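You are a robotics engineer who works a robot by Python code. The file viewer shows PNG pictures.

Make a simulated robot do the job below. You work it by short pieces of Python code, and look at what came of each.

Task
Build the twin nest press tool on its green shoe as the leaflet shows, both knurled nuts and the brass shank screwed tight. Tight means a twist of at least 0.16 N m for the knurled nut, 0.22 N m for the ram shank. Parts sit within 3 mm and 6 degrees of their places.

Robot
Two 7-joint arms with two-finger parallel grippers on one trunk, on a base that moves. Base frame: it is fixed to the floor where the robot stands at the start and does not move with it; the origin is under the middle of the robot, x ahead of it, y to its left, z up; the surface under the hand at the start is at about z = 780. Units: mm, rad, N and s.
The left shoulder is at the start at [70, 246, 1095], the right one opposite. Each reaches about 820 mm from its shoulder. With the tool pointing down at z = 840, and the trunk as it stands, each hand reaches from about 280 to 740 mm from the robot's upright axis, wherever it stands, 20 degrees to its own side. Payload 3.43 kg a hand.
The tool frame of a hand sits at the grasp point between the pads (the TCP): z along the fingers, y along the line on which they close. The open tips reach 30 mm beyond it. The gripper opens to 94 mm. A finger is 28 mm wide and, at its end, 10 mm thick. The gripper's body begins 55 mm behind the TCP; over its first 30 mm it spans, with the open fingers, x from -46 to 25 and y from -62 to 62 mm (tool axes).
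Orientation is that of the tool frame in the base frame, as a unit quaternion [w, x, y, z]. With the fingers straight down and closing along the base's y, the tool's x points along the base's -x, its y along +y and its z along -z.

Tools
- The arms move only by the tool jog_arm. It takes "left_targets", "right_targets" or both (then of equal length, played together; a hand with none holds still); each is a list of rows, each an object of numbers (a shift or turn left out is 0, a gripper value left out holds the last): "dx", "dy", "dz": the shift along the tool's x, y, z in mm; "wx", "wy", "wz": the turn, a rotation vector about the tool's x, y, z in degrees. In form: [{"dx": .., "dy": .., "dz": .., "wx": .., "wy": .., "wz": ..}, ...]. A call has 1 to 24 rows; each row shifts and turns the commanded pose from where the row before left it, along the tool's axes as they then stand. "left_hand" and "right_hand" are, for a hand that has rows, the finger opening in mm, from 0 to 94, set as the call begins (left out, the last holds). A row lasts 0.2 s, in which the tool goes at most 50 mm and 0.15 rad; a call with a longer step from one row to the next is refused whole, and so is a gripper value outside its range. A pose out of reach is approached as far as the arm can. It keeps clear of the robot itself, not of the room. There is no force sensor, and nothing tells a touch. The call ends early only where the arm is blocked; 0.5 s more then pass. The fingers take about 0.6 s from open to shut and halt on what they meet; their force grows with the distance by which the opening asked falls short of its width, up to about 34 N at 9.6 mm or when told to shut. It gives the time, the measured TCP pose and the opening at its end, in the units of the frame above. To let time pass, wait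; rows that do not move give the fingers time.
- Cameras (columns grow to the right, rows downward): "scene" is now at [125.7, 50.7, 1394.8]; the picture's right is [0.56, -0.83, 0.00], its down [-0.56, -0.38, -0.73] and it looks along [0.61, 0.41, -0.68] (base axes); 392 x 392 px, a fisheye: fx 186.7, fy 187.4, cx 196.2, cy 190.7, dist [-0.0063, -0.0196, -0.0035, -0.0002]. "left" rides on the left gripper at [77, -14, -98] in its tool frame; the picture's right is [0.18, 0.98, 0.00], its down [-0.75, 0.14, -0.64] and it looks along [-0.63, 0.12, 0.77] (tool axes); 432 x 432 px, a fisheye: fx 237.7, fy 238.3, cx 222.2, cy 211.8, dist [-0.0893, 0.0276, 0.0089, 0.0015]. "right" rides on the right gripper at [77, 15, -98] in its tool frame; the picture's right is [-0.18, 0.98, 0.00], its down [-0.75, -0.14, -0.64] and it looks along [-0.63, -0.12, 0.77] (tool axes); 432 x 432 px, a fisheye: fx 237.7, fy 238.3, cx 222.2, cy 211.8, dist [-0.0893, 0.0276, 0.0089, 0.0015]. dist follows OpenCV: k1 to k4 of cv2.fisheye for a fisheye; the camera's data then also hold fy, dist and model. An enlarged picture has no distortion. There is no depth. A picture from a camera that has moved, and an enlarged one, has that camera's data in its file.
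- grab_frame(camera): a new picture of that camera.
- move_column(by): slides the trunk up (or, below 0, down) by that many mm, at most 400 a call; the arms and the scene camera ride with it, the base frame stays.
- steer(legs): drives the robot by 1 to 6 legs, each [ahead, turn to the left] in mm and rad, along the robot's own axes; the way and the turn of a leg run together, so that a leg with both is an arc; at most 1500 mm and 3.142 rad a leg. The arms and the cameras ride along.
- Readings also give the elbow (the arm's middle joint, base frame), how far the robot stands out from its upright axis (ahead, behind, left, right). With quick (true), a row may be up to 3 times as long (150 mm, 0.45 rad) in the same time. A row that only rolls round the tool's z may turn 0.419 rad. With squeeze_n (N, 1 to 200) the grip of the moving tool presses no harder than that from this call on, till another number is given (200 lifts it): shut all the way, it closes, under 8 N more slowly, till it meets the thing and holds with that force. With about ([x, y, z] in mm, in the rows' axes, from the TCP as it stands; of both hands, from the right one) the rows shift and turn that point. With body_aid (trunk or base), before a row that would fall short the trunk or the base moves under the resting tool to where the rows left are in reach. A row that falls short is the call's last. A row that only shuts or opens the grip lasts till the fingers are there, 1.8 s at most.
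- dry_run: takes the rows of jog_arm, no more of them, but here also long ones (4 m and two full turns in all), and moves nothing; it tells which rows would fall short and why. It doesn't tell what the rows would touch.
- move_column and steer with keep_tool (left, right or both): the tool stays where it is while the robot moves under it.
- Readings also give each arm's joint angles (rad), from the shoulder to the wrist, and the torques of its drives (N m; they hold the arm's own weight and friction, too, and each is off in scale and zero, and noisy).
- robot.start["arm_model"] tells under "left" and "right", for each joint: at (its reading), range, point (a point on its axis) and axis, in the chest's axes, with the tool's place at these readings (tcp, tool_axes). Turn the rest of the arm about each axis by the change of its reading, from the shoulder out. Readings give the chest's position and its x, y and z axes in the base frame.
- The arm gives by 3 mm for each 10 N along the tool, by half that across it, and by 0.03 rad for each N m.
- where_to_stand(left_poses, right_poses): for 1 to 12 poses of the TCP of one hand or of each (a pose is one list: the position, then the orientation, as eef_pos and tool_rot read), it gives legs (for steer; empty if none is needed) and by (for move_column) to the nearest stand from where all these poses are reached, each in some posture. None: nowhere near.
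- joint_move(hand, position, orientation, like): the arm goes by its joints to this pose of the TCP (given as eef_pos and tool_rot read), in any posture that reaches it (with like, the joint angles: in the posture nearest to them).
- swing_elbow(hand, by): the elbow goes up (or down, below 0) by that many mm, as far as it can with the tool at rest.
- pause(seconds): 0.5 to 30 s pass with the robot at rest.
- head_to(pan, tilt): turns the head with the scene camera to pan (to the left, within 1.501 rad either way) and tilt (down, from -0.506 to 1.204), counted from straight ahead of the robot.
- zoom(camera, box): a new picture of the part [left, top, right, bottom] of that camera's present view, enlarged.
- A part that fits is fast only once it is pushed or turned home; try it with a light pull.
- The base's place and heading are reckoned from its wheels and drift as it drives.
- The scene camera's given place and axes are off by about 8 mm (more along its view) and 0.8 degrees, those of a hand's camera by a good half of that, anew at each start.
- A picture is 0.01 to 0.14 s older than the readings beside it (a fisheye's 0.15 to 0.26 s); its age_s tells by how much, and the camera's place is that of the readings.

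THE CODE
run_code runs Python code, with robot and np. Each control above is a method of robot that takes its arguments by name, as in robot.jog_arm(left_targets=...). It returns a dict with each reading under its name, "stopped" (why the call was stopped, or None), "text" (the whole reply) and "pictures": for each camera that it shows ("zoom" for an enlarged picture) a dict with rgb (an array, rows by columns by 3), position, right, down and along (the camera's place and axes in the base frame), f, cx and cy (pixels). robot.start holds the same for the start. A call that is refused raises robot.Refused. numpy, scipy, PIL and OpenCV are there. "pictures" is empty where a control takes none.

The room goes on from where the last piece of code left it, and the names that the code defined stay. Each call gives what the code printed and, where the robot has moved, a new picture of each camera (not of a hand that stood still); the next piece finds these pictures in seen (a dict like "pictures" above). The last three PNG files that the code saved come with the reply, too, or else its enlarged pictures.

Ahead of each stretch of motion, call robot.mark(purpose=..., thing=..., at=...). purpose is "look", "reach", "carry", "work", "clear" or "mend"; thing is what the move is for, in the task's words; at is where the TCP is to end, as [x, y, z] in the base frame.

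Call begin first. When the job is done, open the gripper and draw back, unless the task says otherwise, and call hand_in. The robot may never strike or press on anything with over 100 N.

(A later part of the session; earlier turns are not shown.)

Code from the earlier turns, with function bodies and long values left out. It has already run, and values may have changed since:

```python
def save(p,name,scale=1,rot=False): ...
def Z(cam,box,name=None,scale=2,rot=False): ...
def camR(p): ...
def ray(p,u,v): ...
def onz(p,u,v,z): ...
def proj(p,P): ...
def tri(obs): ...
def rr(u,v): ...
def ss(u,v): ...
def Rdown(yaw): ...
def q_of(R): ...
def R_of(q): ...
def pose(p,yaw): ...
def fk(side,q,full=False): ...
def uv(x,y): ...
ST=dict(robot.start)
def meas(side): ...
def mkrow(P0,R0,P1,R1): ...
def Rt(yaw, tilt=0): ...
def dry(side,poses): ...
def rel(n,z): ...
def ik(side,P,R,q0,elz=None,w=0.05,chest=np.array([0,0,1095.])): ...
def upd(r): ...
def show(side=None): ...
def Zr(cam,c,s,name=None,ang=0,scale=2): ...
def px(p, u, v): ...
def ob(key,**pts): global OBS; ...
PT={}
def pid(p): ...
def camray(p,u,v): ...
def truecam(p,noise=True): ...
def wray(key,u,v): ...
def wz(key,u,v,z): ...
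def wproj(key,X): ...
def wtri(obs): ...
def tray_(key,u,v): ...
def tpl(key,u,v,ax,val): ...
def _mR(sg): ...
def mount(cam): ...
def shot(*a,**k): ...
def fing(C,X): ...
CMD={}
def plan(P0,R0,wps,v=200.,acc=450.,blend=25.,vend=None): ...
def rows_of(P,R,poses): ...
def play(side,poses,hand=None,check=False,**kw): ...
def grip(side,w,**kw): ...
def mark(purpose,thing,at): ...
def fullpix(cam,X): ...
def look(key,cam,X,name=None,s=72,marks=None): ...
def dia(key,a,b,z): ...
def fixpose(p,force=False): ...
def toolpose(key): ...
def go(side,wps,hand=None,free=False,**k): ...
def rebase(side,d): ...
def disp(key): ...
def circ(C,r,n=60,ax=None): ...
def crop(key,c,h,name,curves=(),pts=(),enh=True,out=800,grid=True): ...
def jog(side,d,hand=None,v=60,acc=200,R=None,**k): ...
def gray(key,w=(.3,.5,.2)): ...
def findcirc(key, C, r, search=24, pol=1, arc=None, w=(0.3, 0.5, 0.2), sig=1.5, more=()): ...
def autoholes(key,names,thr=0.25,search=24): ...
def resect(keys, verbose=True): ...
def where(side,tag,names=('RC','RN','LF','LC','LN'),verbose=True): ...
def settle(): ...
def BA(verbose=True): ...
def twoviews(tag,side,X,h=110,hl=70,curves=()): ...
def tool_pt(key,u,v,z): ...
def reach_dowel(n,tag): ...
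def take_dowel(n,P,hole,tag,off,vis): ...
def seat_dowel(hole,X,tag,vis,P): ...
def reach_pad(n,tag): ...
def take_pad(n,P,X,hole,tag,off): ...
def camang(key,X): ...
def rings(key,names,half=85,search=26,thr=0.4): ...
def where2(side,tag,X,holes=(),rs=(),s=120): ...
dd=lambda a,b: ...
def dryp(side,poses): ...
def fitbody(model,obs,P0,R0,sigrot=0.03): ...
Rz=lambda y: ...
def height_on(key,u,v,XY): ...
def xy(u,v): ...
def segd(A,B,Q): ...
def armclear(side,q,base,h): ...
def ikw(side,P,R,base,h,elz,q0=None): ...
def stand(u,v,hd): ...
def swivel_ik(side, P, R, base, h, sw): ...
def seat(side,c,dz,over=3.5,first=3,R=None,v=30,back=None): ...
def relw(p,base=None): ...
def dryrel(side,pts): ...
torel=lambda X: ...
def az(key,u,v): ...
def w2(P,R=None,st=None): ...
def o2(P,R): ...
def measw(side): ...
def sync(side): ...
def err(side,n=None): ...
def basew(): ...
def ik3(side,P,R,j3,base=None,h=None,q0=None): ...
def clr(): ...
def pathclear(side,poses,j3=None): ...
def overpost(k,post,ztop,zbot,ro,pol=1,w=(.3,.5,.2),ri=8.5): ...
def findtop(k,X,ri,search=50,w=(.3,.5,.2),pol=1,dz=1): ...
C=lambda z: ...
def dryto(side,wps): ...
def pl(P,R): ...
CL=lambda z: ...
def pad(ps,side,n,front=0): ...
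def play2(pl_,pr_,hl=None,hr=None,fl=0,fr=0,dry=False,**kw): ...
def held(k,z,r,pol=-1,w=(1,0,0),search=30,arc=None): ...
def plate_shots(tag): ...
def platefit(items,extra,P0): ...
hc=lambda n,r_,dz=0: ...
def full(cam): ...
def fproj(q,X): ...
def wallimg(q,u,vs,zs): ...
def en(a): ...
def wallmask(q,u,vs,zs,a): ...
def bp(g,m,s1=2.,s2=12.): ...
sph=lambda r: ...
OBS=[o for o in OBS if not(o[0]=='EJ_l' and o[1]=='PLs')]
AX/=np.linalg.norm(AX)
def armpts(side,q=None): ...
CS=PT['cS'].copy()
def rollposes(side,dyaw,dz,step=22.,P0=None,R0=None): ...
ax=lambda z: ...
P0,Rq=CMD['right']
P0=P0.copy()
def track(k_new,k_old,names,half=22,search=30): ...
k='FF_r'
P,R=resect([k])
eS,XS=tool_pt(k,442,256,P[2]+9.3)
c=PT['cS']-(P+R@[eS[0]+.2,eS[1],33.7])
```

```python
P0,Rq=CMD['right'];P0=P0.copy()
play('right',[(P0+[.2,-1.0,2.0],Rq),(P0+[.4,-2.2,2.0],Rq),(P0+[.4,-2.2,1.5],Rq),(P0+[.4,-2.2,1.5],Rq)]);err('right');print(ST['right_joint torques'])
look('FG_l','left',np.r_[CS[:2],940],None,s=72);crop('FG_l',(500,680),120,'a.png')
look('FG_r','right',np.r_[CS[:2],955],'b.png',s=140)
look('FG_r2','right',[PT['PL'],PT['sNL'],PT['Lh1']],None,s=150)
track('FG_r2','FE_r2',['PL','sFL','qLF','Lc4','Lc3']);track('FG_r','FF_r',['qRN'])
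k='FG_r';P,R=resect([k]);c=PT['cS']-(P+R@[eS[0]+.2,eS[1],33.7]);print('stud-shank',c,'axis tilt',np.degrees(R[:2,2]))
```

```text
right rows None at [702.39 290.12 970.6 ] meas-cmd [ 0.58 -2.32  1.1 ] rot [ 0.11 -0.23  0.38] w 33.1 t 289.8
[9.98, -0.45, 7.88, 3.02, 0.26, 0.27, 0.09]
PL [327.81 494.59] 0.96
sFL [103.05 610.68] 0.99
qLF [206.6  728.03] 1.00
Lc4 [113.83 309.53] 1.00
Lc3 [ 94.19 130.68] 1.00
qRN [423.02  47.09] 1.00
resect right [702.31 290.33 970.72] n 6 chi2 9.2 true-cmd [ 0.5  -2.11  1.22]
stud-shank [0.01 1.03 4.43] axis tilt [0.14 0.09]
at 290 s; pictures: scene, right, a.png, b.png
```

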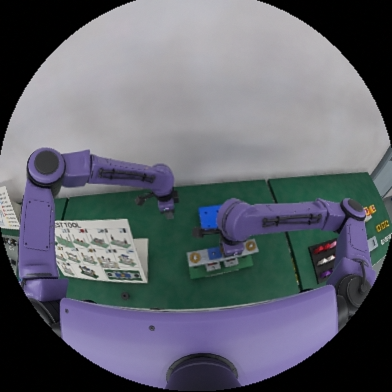

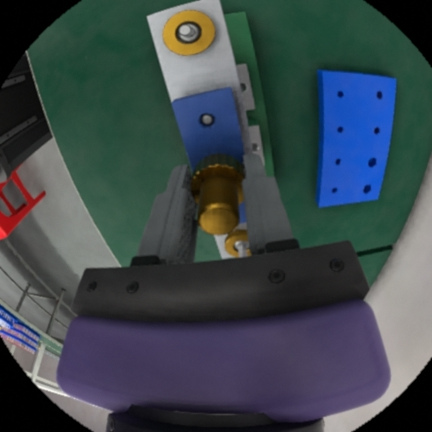

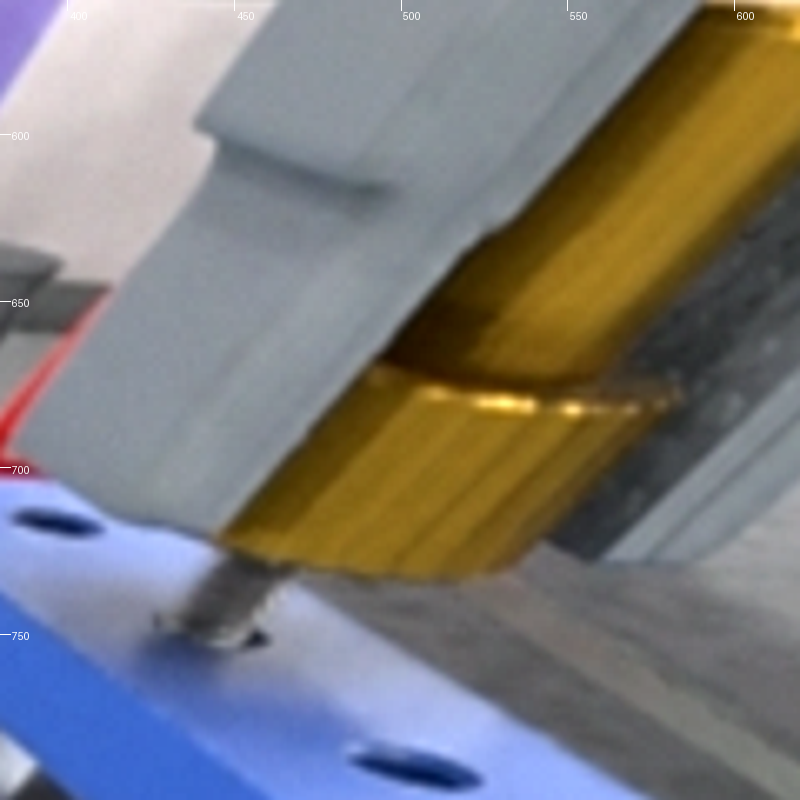

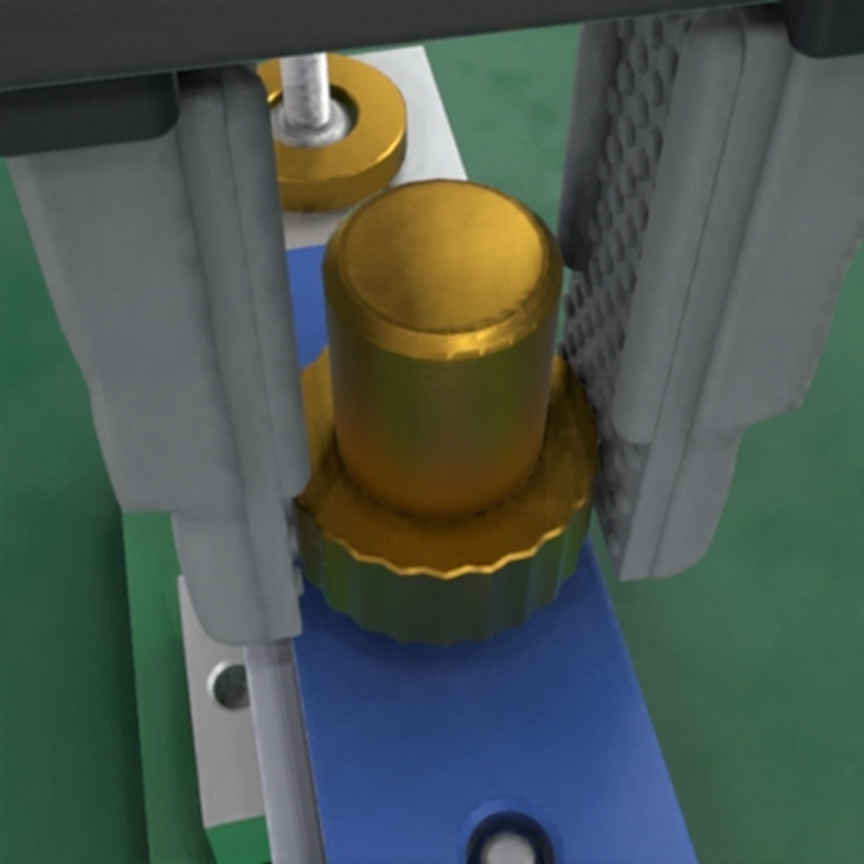

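```python
P0,Rq=CMD['right'];P0=P0.copy()
play('right',[(P0+[0,.3,-1.5],Rq),(P0+[0,.4,-3.5],Rq),(P0+[0,.4,-5],Rq),(P0+[0,.4,-5],Rq)]);err('right');print(ST['right_joint torques'])
look('FH_l','left',np.r_[CS[:2],940],None,s=72);crop('FH_l',(500,680),120,'a.png')
```

```text
right rows None at [702.8  289.93 966.3 ] meas-cmd [ 0.98 -2.91  1.8 ] rot [-0.07 -0.09  0.38] w 33.1 t 290.7
[11.0, -2.17, 7.77, 2.29, 0.14, 0.37, 0.17]
at 291 s; pictures: scene, right, a.png
```

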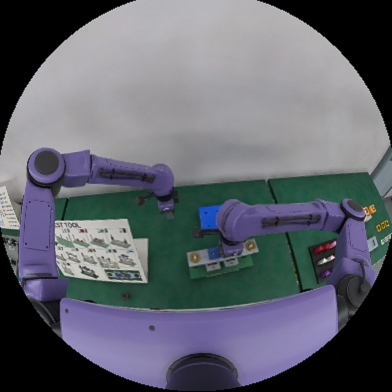

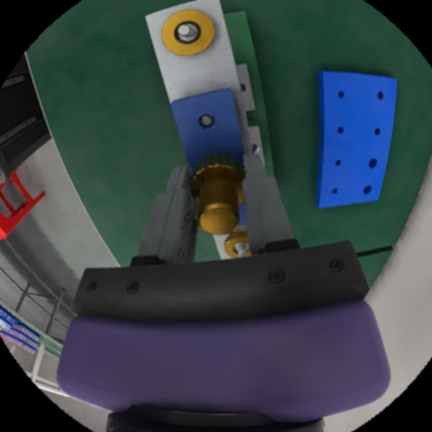

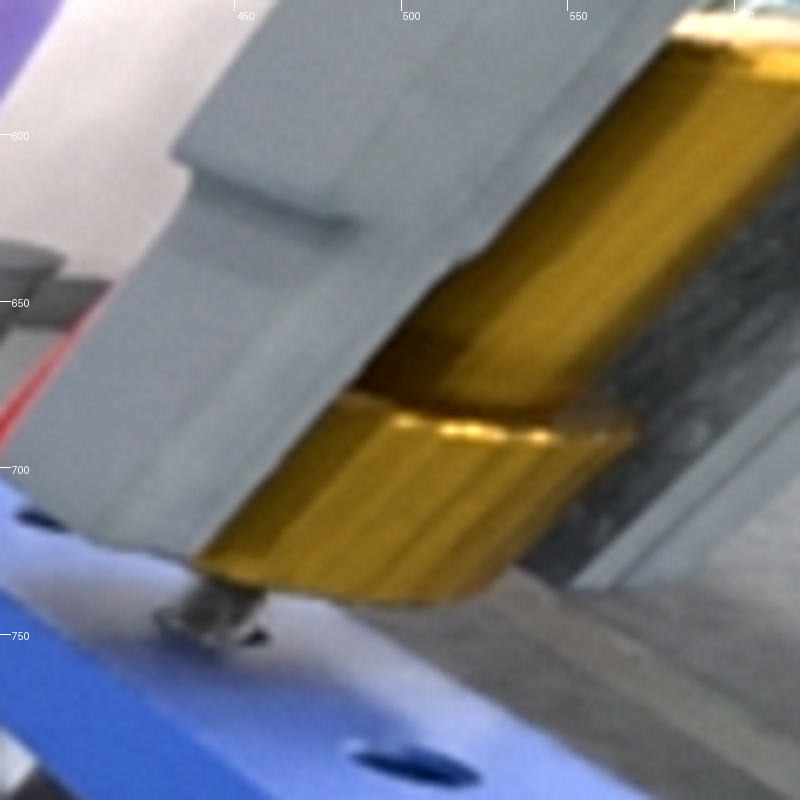

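```python
P0,Rq=CMD['right'];P0=P0.copy()
play('right',[(P0+[0,0,-1.5],Rq),(P0+[0,0,-3.2],Rq),(P0+[0,0,-4.2],Rq),(P0+[0,0,-4.2],Rq)]);err('right');print(ST['right_joint torques'])
look('FI_l','left',np.r_[CS[:2],940],None,s=72);crop('FI_l',(500,680),120,'a.png')
```

```text
right rows None at [700.89 290.92 965.2 ] meas-cmd [-0.92 -1.92  4.9 ] rot [-0.07 -0.09  0.38] w 32.6 t 291.6
[8.7, -1.13, 5.62, 1.78, 0.36, 0.61, 0.1]
at 292 s; pictures: scene, a.png
```

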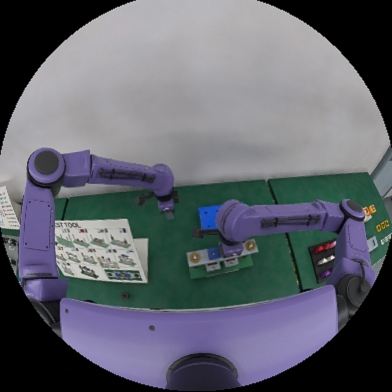

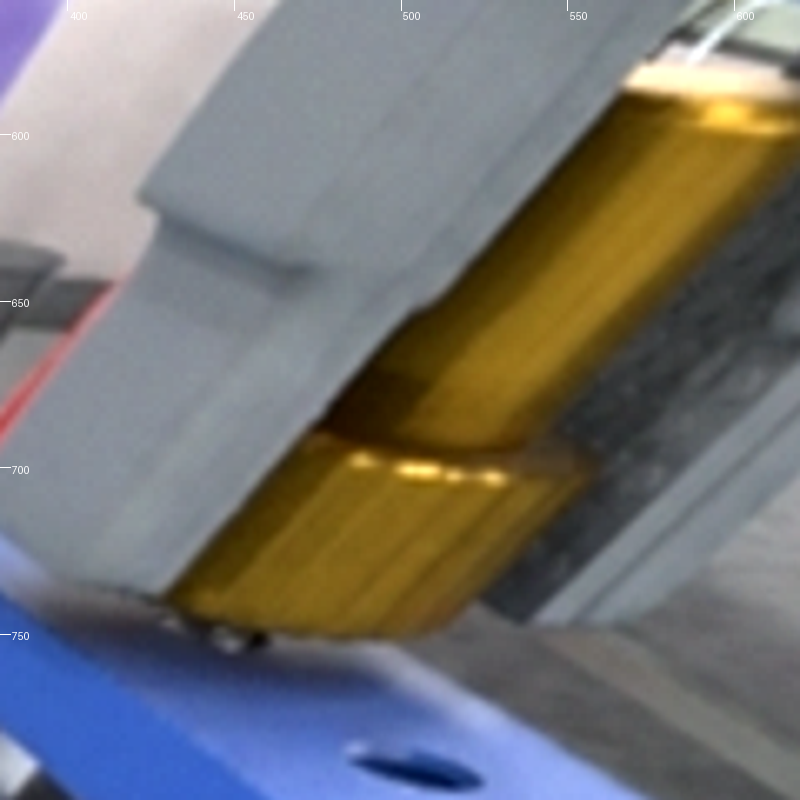

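```python
def turn(side,deg,dz=0.,about=(0,0),step=22.,hand=None,front=0,tail=0,**kw):
    # deg>0: clockwise seen from above; dz>0: down
    A=abs(deg);n=int(np.ceil(A/step+0.9)) if A>2.2*step else max(2,int(np.ceil(A/step*1.5)))
    w=np.ones(n)
    if A>2.2*step and n>=4: w[0]=w[-1]=.55
    w/=w.sum()
    rows=[dict(wz=0.)]*front+[dict(wz=float(deg*a),**({'dz':float(dz*a)} if dz else {})) for a in w]+[dict(wz=0.)]*tail
    a={side+'_targets':rows}
    if np.hypot(*about)>0: a['about']=[float(about[0]),float(about[1]),0.]
    if hand is not None: a[side+'_hand']=float(hand)
    r=upd(robot.jog_arm(**a,**kw))
    P,R=CMD[side];o=np.array([about[0],about[1],0.]);R2=R@Rz(deg);CMD[side]=(P+R@o+R@[0,0,dz]-R2@o,R2)
    if r.get('stopped'): print(r['text']);raise RuntimeError('stopped')
    err(side,len(rows));print('  q7 %.2f'%ST[side+'_joint angles'][6],'tq',ST[side+'_joint torques']);return r
mark('work','ram shank',np.r_[CS[:2],961])
AB=(-1.3,-0.2)
try: turn('right',300,dz=1.0,about=AB,step=17)
except robot.Refused as ex:
    print(ex);turn('right',300,about=AB,step=17)
look('FJ_l','left',np.r_[CS[:2],940],None,s=72);crop('FJ_l',(500,680),120,'a.png')
look('FJ_r','right',np.r_[CS[:2],950],'b.png',s=140)
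```

```text
right rows 19 at [701.79 290.42 963.3 ] meas-cmd [ 1.03 -1.63  4.  ] rot [-0.13 -0.1   1.1 ] w 32.6 t 296.0
  q7 2.53 tq [8.15, -1.72, 4.58, 1.33, 0.88, 0.58, 0.2]
at 296 s; pictures: scene, right, a.png, b.png
```

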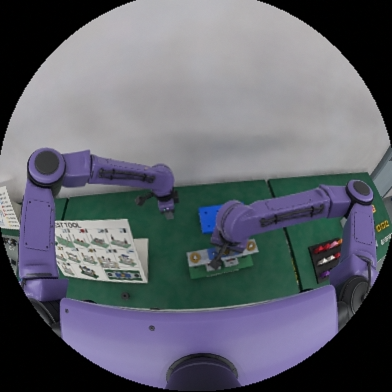

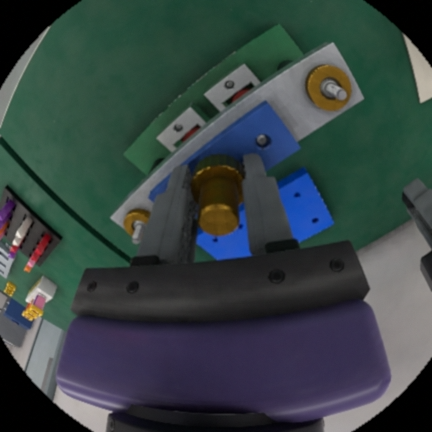

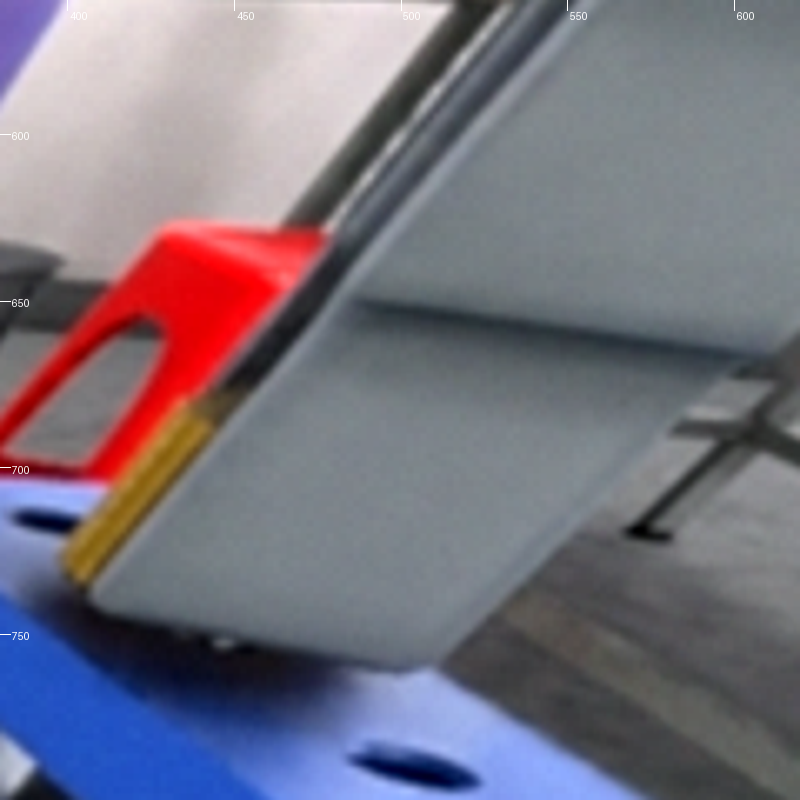

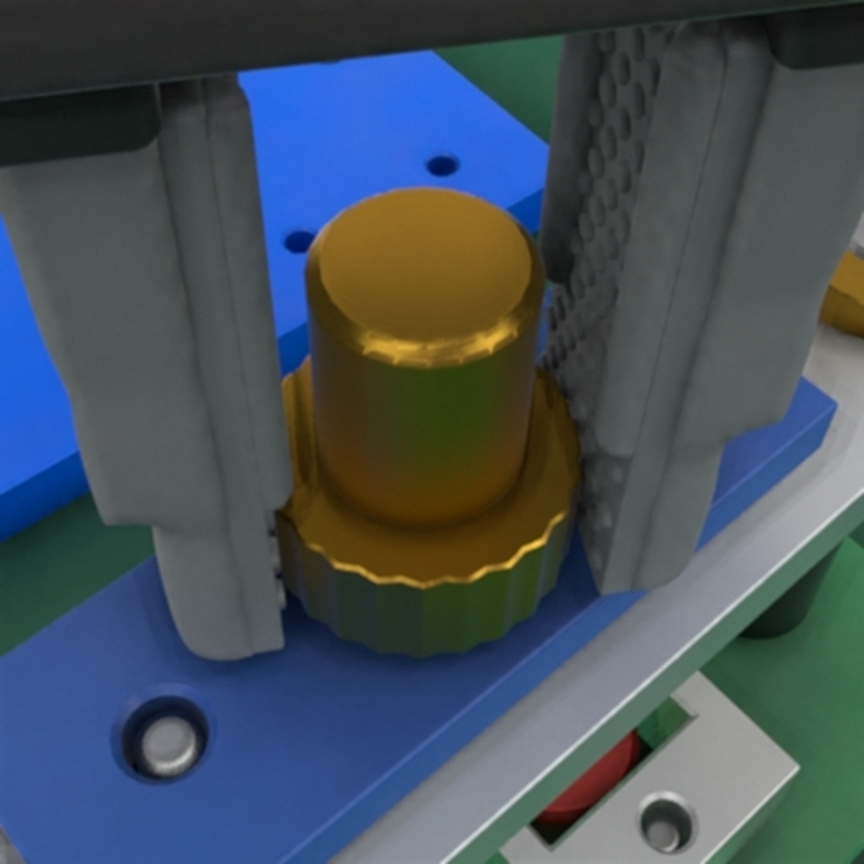

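```python
def rewind(side,deg,up,about,opening):
    n=int(np.ceil(deg/23.5+0.9));w=np.ones(n);w[0]=w[-1]=.55;w/=w.sum()
    rows=[dict(dz=-up/2),dict(dz=-up/2)]+[dict(wz=float(-deg*a)) for a in w]
    a={side+'_targets':rows,side+'_hand':float(opening)}
    if np.hypot(*about)>0: a['about']=[float(about[0]),float(about[1]),0.]
    r=upd(robot.jog_arm(**a))
    P,R=CMD[side];o=np.array([about[0],about[1],0.]);R2=R@Rz(-deg);CMD[side]=(P+R@o+R@[0,0,-up]-R2@o,R2)
    if r.get('stopped'): print(r['text']);raise RuntimeError('stopped')
    err(side,len(rows));print('  q7 %.2f'%ST[side+'_joint angles'][6],'tq',ST[side+'_joint torques'])
rewind('right',305,3.0,AB,46)
look('FK_l','left',np.r_[CS[:2],940],None,s=72);crop('FK_l',(500,680),120,'a.png')
look('FK_r','right',np.r_[CS[:2],950],'b.png',s=140)
```

```text
right rows 16 at [700.49 291.22 964.1 ] meas-cmd [-1.21 -1.61  1.8 ] rot [0.   0.   0.82] w 45.5 t 299.9
  q7 -2.73 tq [10.07, 0.17, 7.34, 1.6, -0.08, -0.14, 0.09]
at 300 s; pictures: scene, right, a.png, b.png
```

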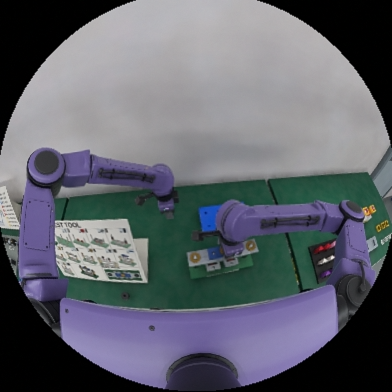

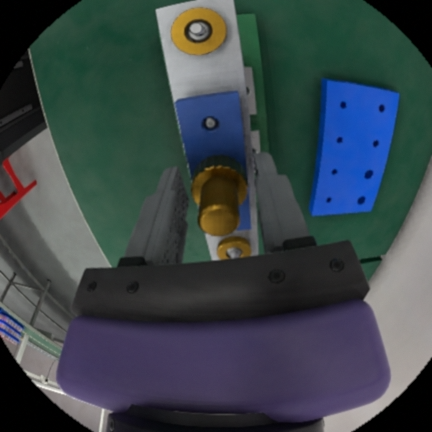

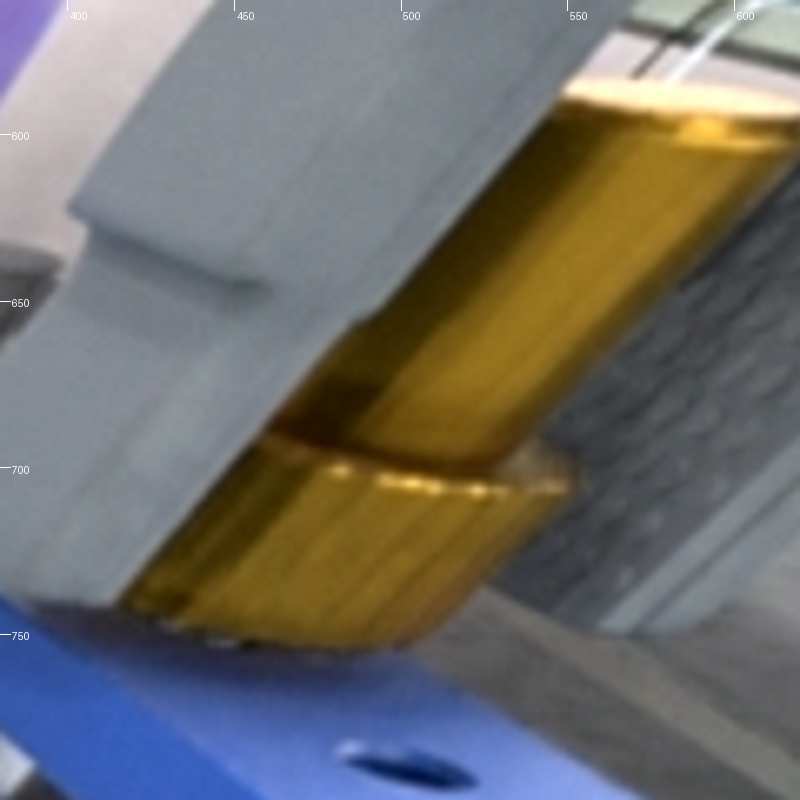

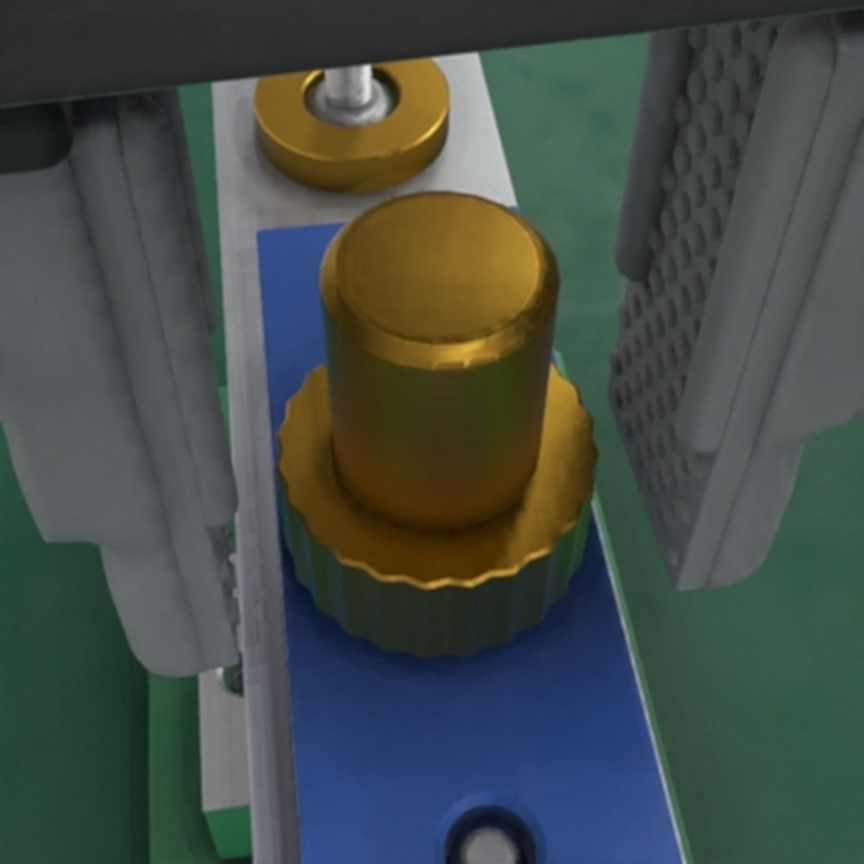

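```python
crop('FK_l',(490,730),80,'c.png',[circ(np.r_[PT['cS'][:2],z],17) for z in [927,930]])
grip('right',0)
turn('right',310,dz=2.0,about=AB,step=20,tail=1)
look('FL_l','left',np.r_[CS[:2],940],None,s=72);crop('FL_l',(490,730),80,'a.png',[circ(np.r_[PT['cS'][:2],z],17) for z in [927,930]])
look('FL_r','right',np.r_[CS[:2],950],'b.png',s=140)
```

```text
right rows None at [700.39 291.11 964.  ] meas-cmd [-1.31 -1.71  1.7 ] rot [0.   0.   0.73] w 32.1 t 300.4
right rows 18 at [701.09 290.32 962.9 ] meas-cmd [ 0.28 -1.83  2.6 ] rot [ 0.09 -0.13  0.42] w 32.1 t 304.8
  q7 2.64 tq [9.59, -1.48, 7.69, 1.72, 0.35, 0.41, 0.17]
at 305 s; pictures: scene, right, c.png, a.png, b.png
```

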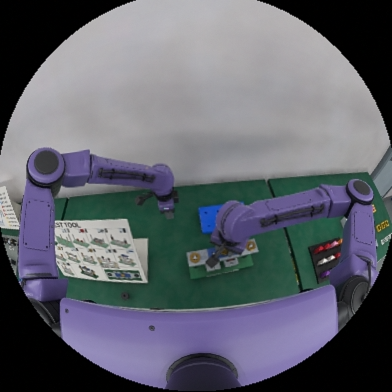

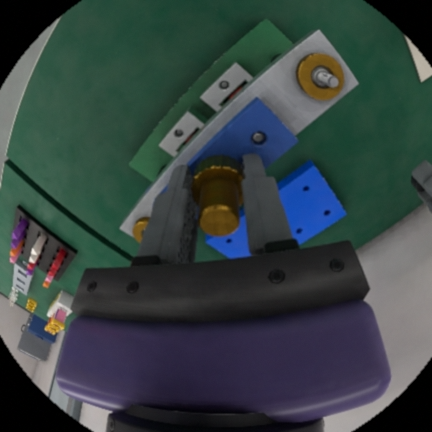

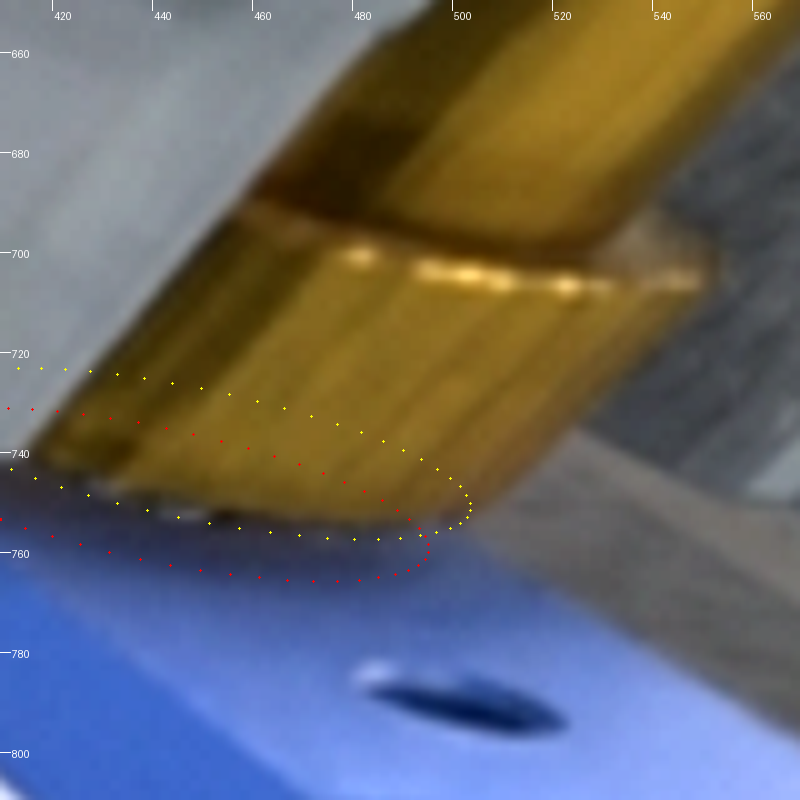

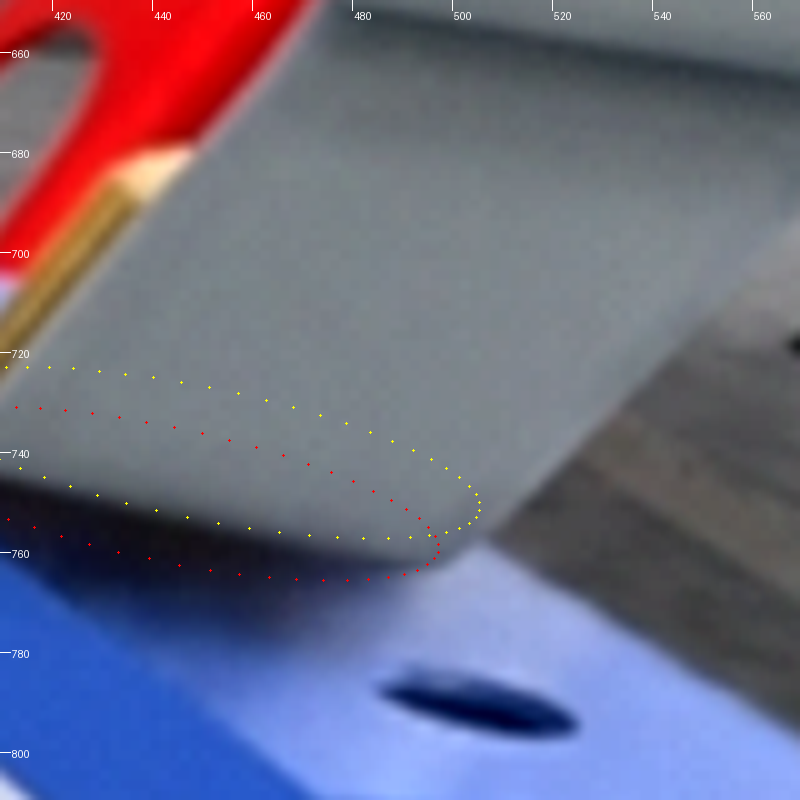

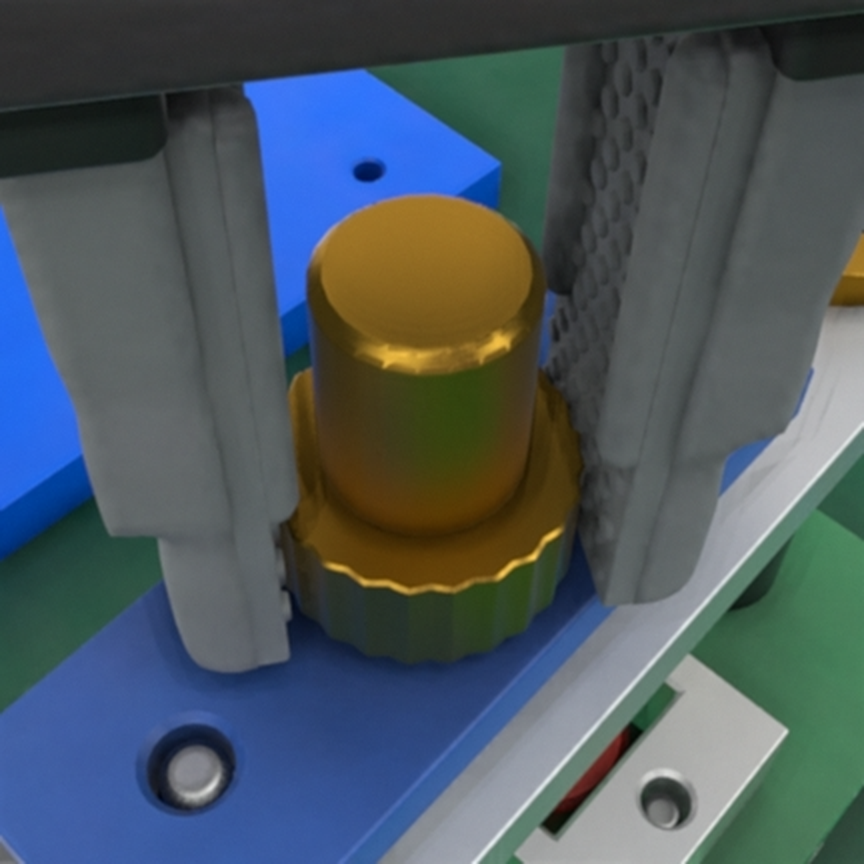

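```python
def sideview(key,name,X=None,c=(490,730),zs=(927,930),r=17,cam='left'):
    look(key,cam,np.r_[CS[:2],940] if X is None else X,None,s=72);crop(key,c,80,name,[circ(np.r_[(PT['cS'] if X is None else X)[:2],z],r) for z in zs])
rewind('right',315,1.0,AB,46)
sideview('FM_l','a.png')
grip('right',0)
turn('right',320,dz=1.8,about=AB,step=22,tail=1)
look('FM_r','right',np.r_[CS[:2],950],'b.png',s=140)
```

```text
right rows 17 at [701.49 290.52 962.9 ] meas-cmd [-0.1  -2.27  1.6 ] rot [-0.1   0.06  0.68] w 45.4 t 309.1
  q7 -2.81 tq [10.98, 0.13, 7.46, 1.65, 0.06, -0.15, 0.08]
right rows None at [702.3  289.92 962.9 ] meas-cmd [ 0.71 -2.87  1.6 ] rot [-0.1   0.06  0.68] w 33.3 t 310.0
right rows 17 at [702.09 291.42 962.6 ] meas-cmd [ 1.22 -0.83  3.1 ] rot [-0.02 -0.11  0.52] w 33.3 t 314.0
  q7 2.72 tq [9.7, -1.8, 6.41, 1.06, 0.29, 0.38, 0.2]
at 314 s; pictures: scene, right, a.png, b.png
```

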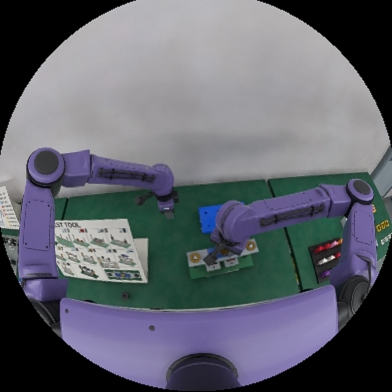

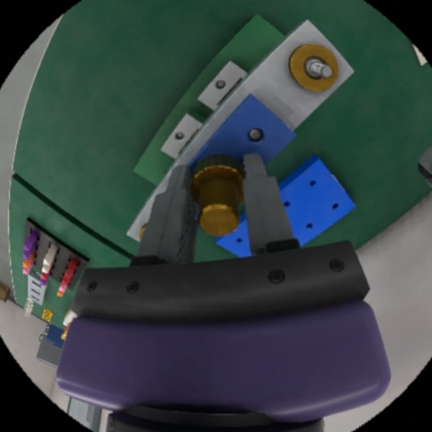

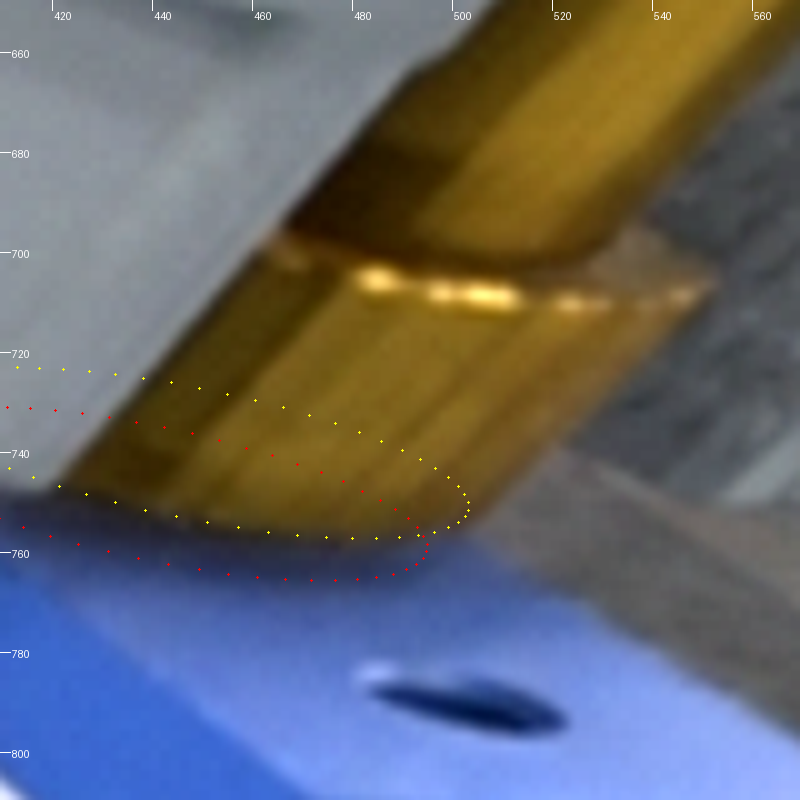

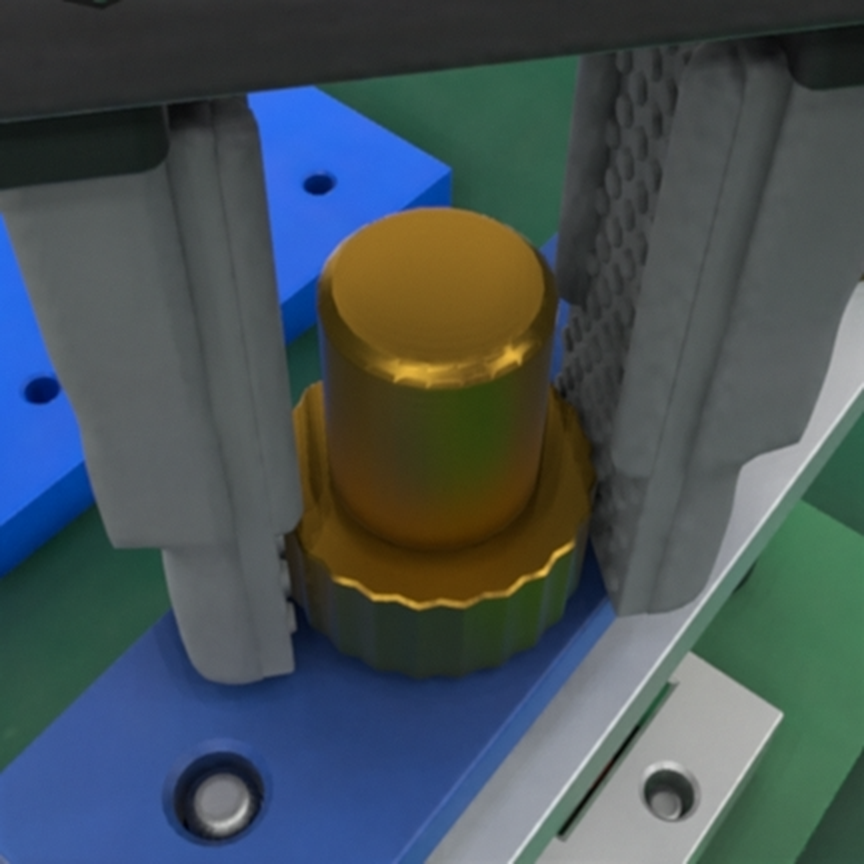

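```python
rewind('right',320,0.8,AB,46)
sideview('FN_l','a.png')
grip('right',0)
turn('right',320,dz=1.6,about=AB,step=22,tail=1)
look('FN_r','right',np.r_[CS[:2],950],'b.png',s=140)
```

```text
right rows 17 at [699.69 292.11 961.4 ] meas-cmd [-1.9  -0.68  1.1 ] rot [-0.04  0.16  0.78] w 46.4 t 318.3
  q7 -2.81 tq [10.43, -0.69, 7.4, 1.97, -0.01, -0.16, 0.1]
right rows None at [700.39 292.21 962.2 ] meas-cmd [-1.2  -0.58  1.9 ] rot [-0.04  0.16  0.78] w 33.1 t 318.8
right rows 17 at [700.39 291.11 961.3 ] meas-cmd [-0.48 -1.14  2.6 ] rot [-0.29  0.3   0.52] w 33.3 t 322.7
  q7 2.71 tq [11.85, 0.44, 7.01, 0.19, -0.26, -0.72, 0.2]
at 323 s; pictures: scene, a.png, b.png
```

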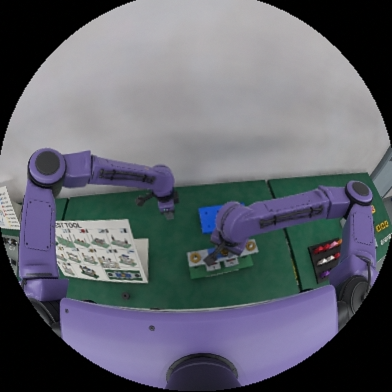

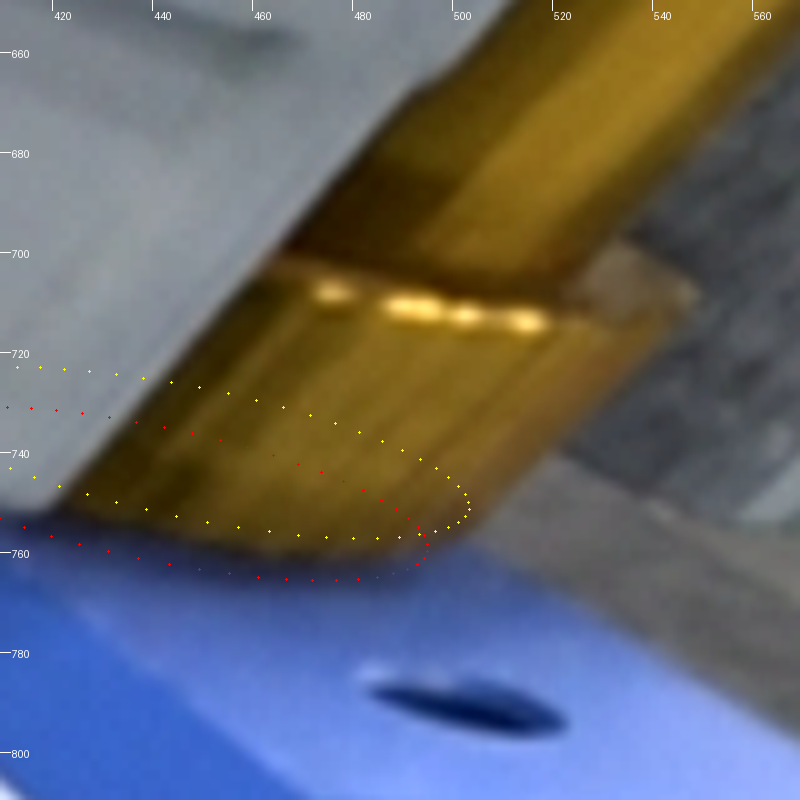

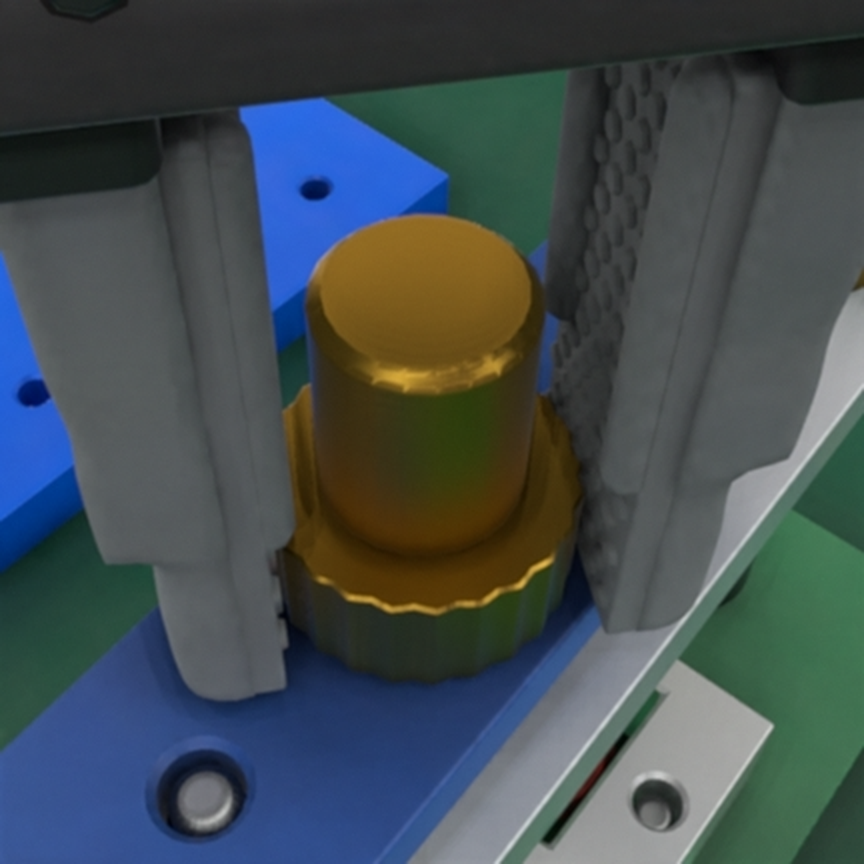

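```python
rewind('right',320,0.8,AB,46)
sideview('FO_l','a.png')
grip('right',0)
def tighten(side,total,about,base,need,part=80,dzp=0.4):
    done=0
    while done<total-1:
        a=min(part,total-done);turn(side,a,dz=dzp*a/part,about=about,step=18);done+=a
        tq=ST[side+'_joint torques'][6]
        if abs(tq-base)>=need: print('STIFF after',done,tq);return done,True
    return done,False
print(tighten('right',320,AB,0.10,0.2))
look('FO_r','right',np.r_[CS[:2],950],'b.png',s=140)
```

```text
right rows 17 at [701.59 292.12 960.3 ] meas-cmd [-0.   -0.67  0.8 ] rot [-0.1   0.06  0.78] w 45.7 t 327.0
  q7 -2.82 tq [10.18, -0.94, 7.48, 1.8, 0.03, -0.13, 0.1]
right rows None at [701.19 292.02 960.3 ] meas-cmd [-0.4  -0.77  0.8 ] rot [0.06 0.1  0.94] w 33.0 t 327.5
right rows 6 at [703.49 290.33 958.9 ] meas-cmd [ 0.35 -1.8  -0.2 ] rot [0.11 0.04 1.01] w 33.0 t 329.3
  q7 -1.45 tq [11.91, 0.76, 8.06, 1.59, -0.03, -0.53, 0.19]
right rows 6 at [702.8  288.93 959.4 ] meas-cmd [ 0.04 -1.56  0.7 ] rot [ 0.21 -0.09  0.85] w 33.0 t 331.2
  q7 -0.07 tq [10.4, -0.19, 6.7, 2.26, 0.33, 0.13, 0.15]
right rows 6 at [702.1  288.52 959.9 ] meas-cmd [ 1.03 -2.05  1.6 ] rot [0. 0. 1.] w 32.7 t 332.9
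  q7 1.32 tq [10.42, -1.12, 8.17, 1.67, 0.23, -0.01, 0.23]
right rows 6 at [700.79 290.72 959.  ] meas-cmd [-0.08 -1.53  1.1 ] rot [-0.11  0.02  1.35] w 33.6 t 334.7
  q7 2.71 tq [11.28, -0.49, 7.6, 0.22, 0.06, -0.08, 0.5]
STIFF after 320 0.5
(320, True)
at 335 s; pictures: scene, a.png, b.png
```

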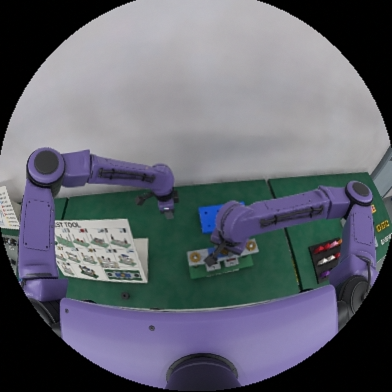

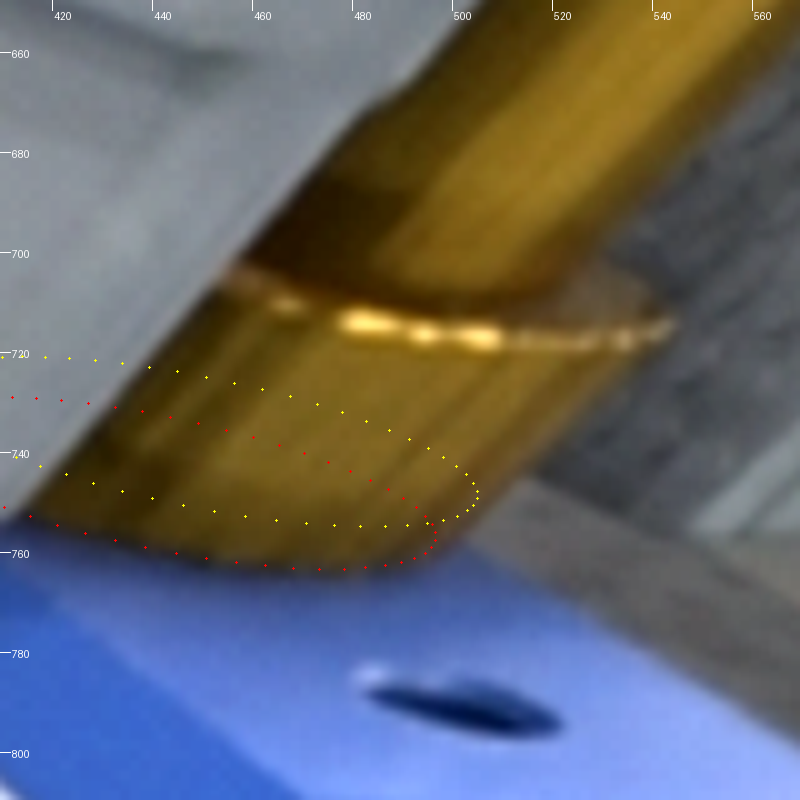

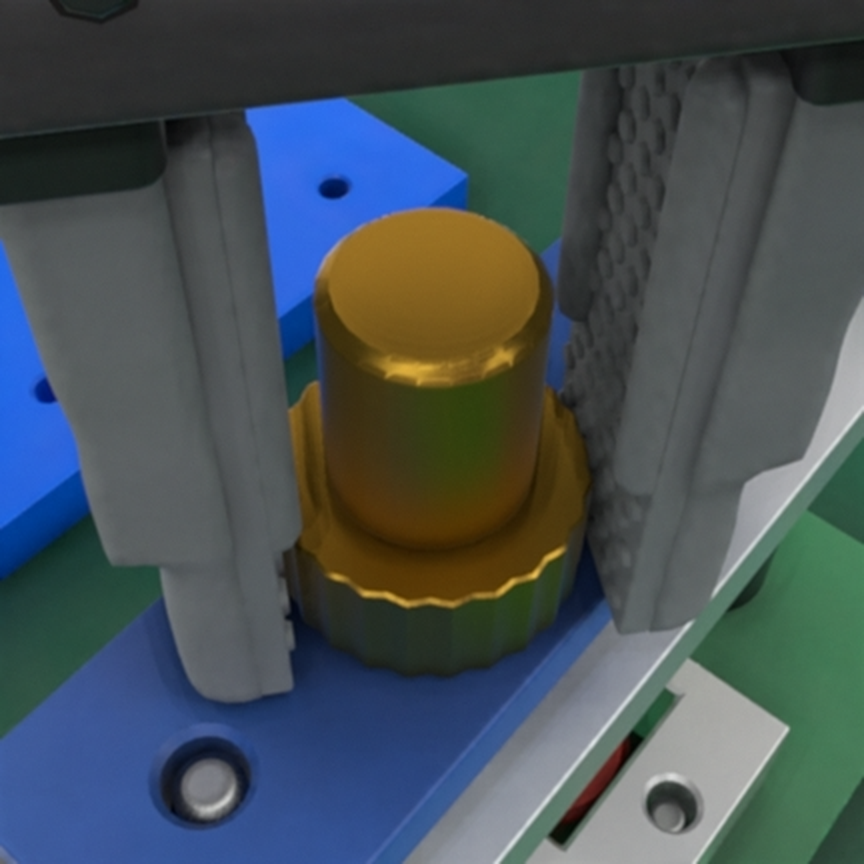

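```python
turn('right',10,about=AB,step=5,tail=1)
look('FP_r','right',np.r_[CS[:2],950],'b.png',s=140)
for i in range(3): print(upd(robot.pause(seconds=0.5))['right_joint torques']) if i==0 else None
```

```text
right rows 4 at [700.19 291.61 959.5 ] meas-cmd [-0.82 -0.82  1.6 ] rot [0.03 0.11 1.18] w 33.2 t 335.9
  q7 2.88 tq [11.28, 0.22, 6.68, 0.65, 0.19, -0.35, 0.28]
[10.71, 0.03, 6.93, 0.7, 0.17, -0.42, 0.25]
at 336 s; pictures: scene, right, b.png
```

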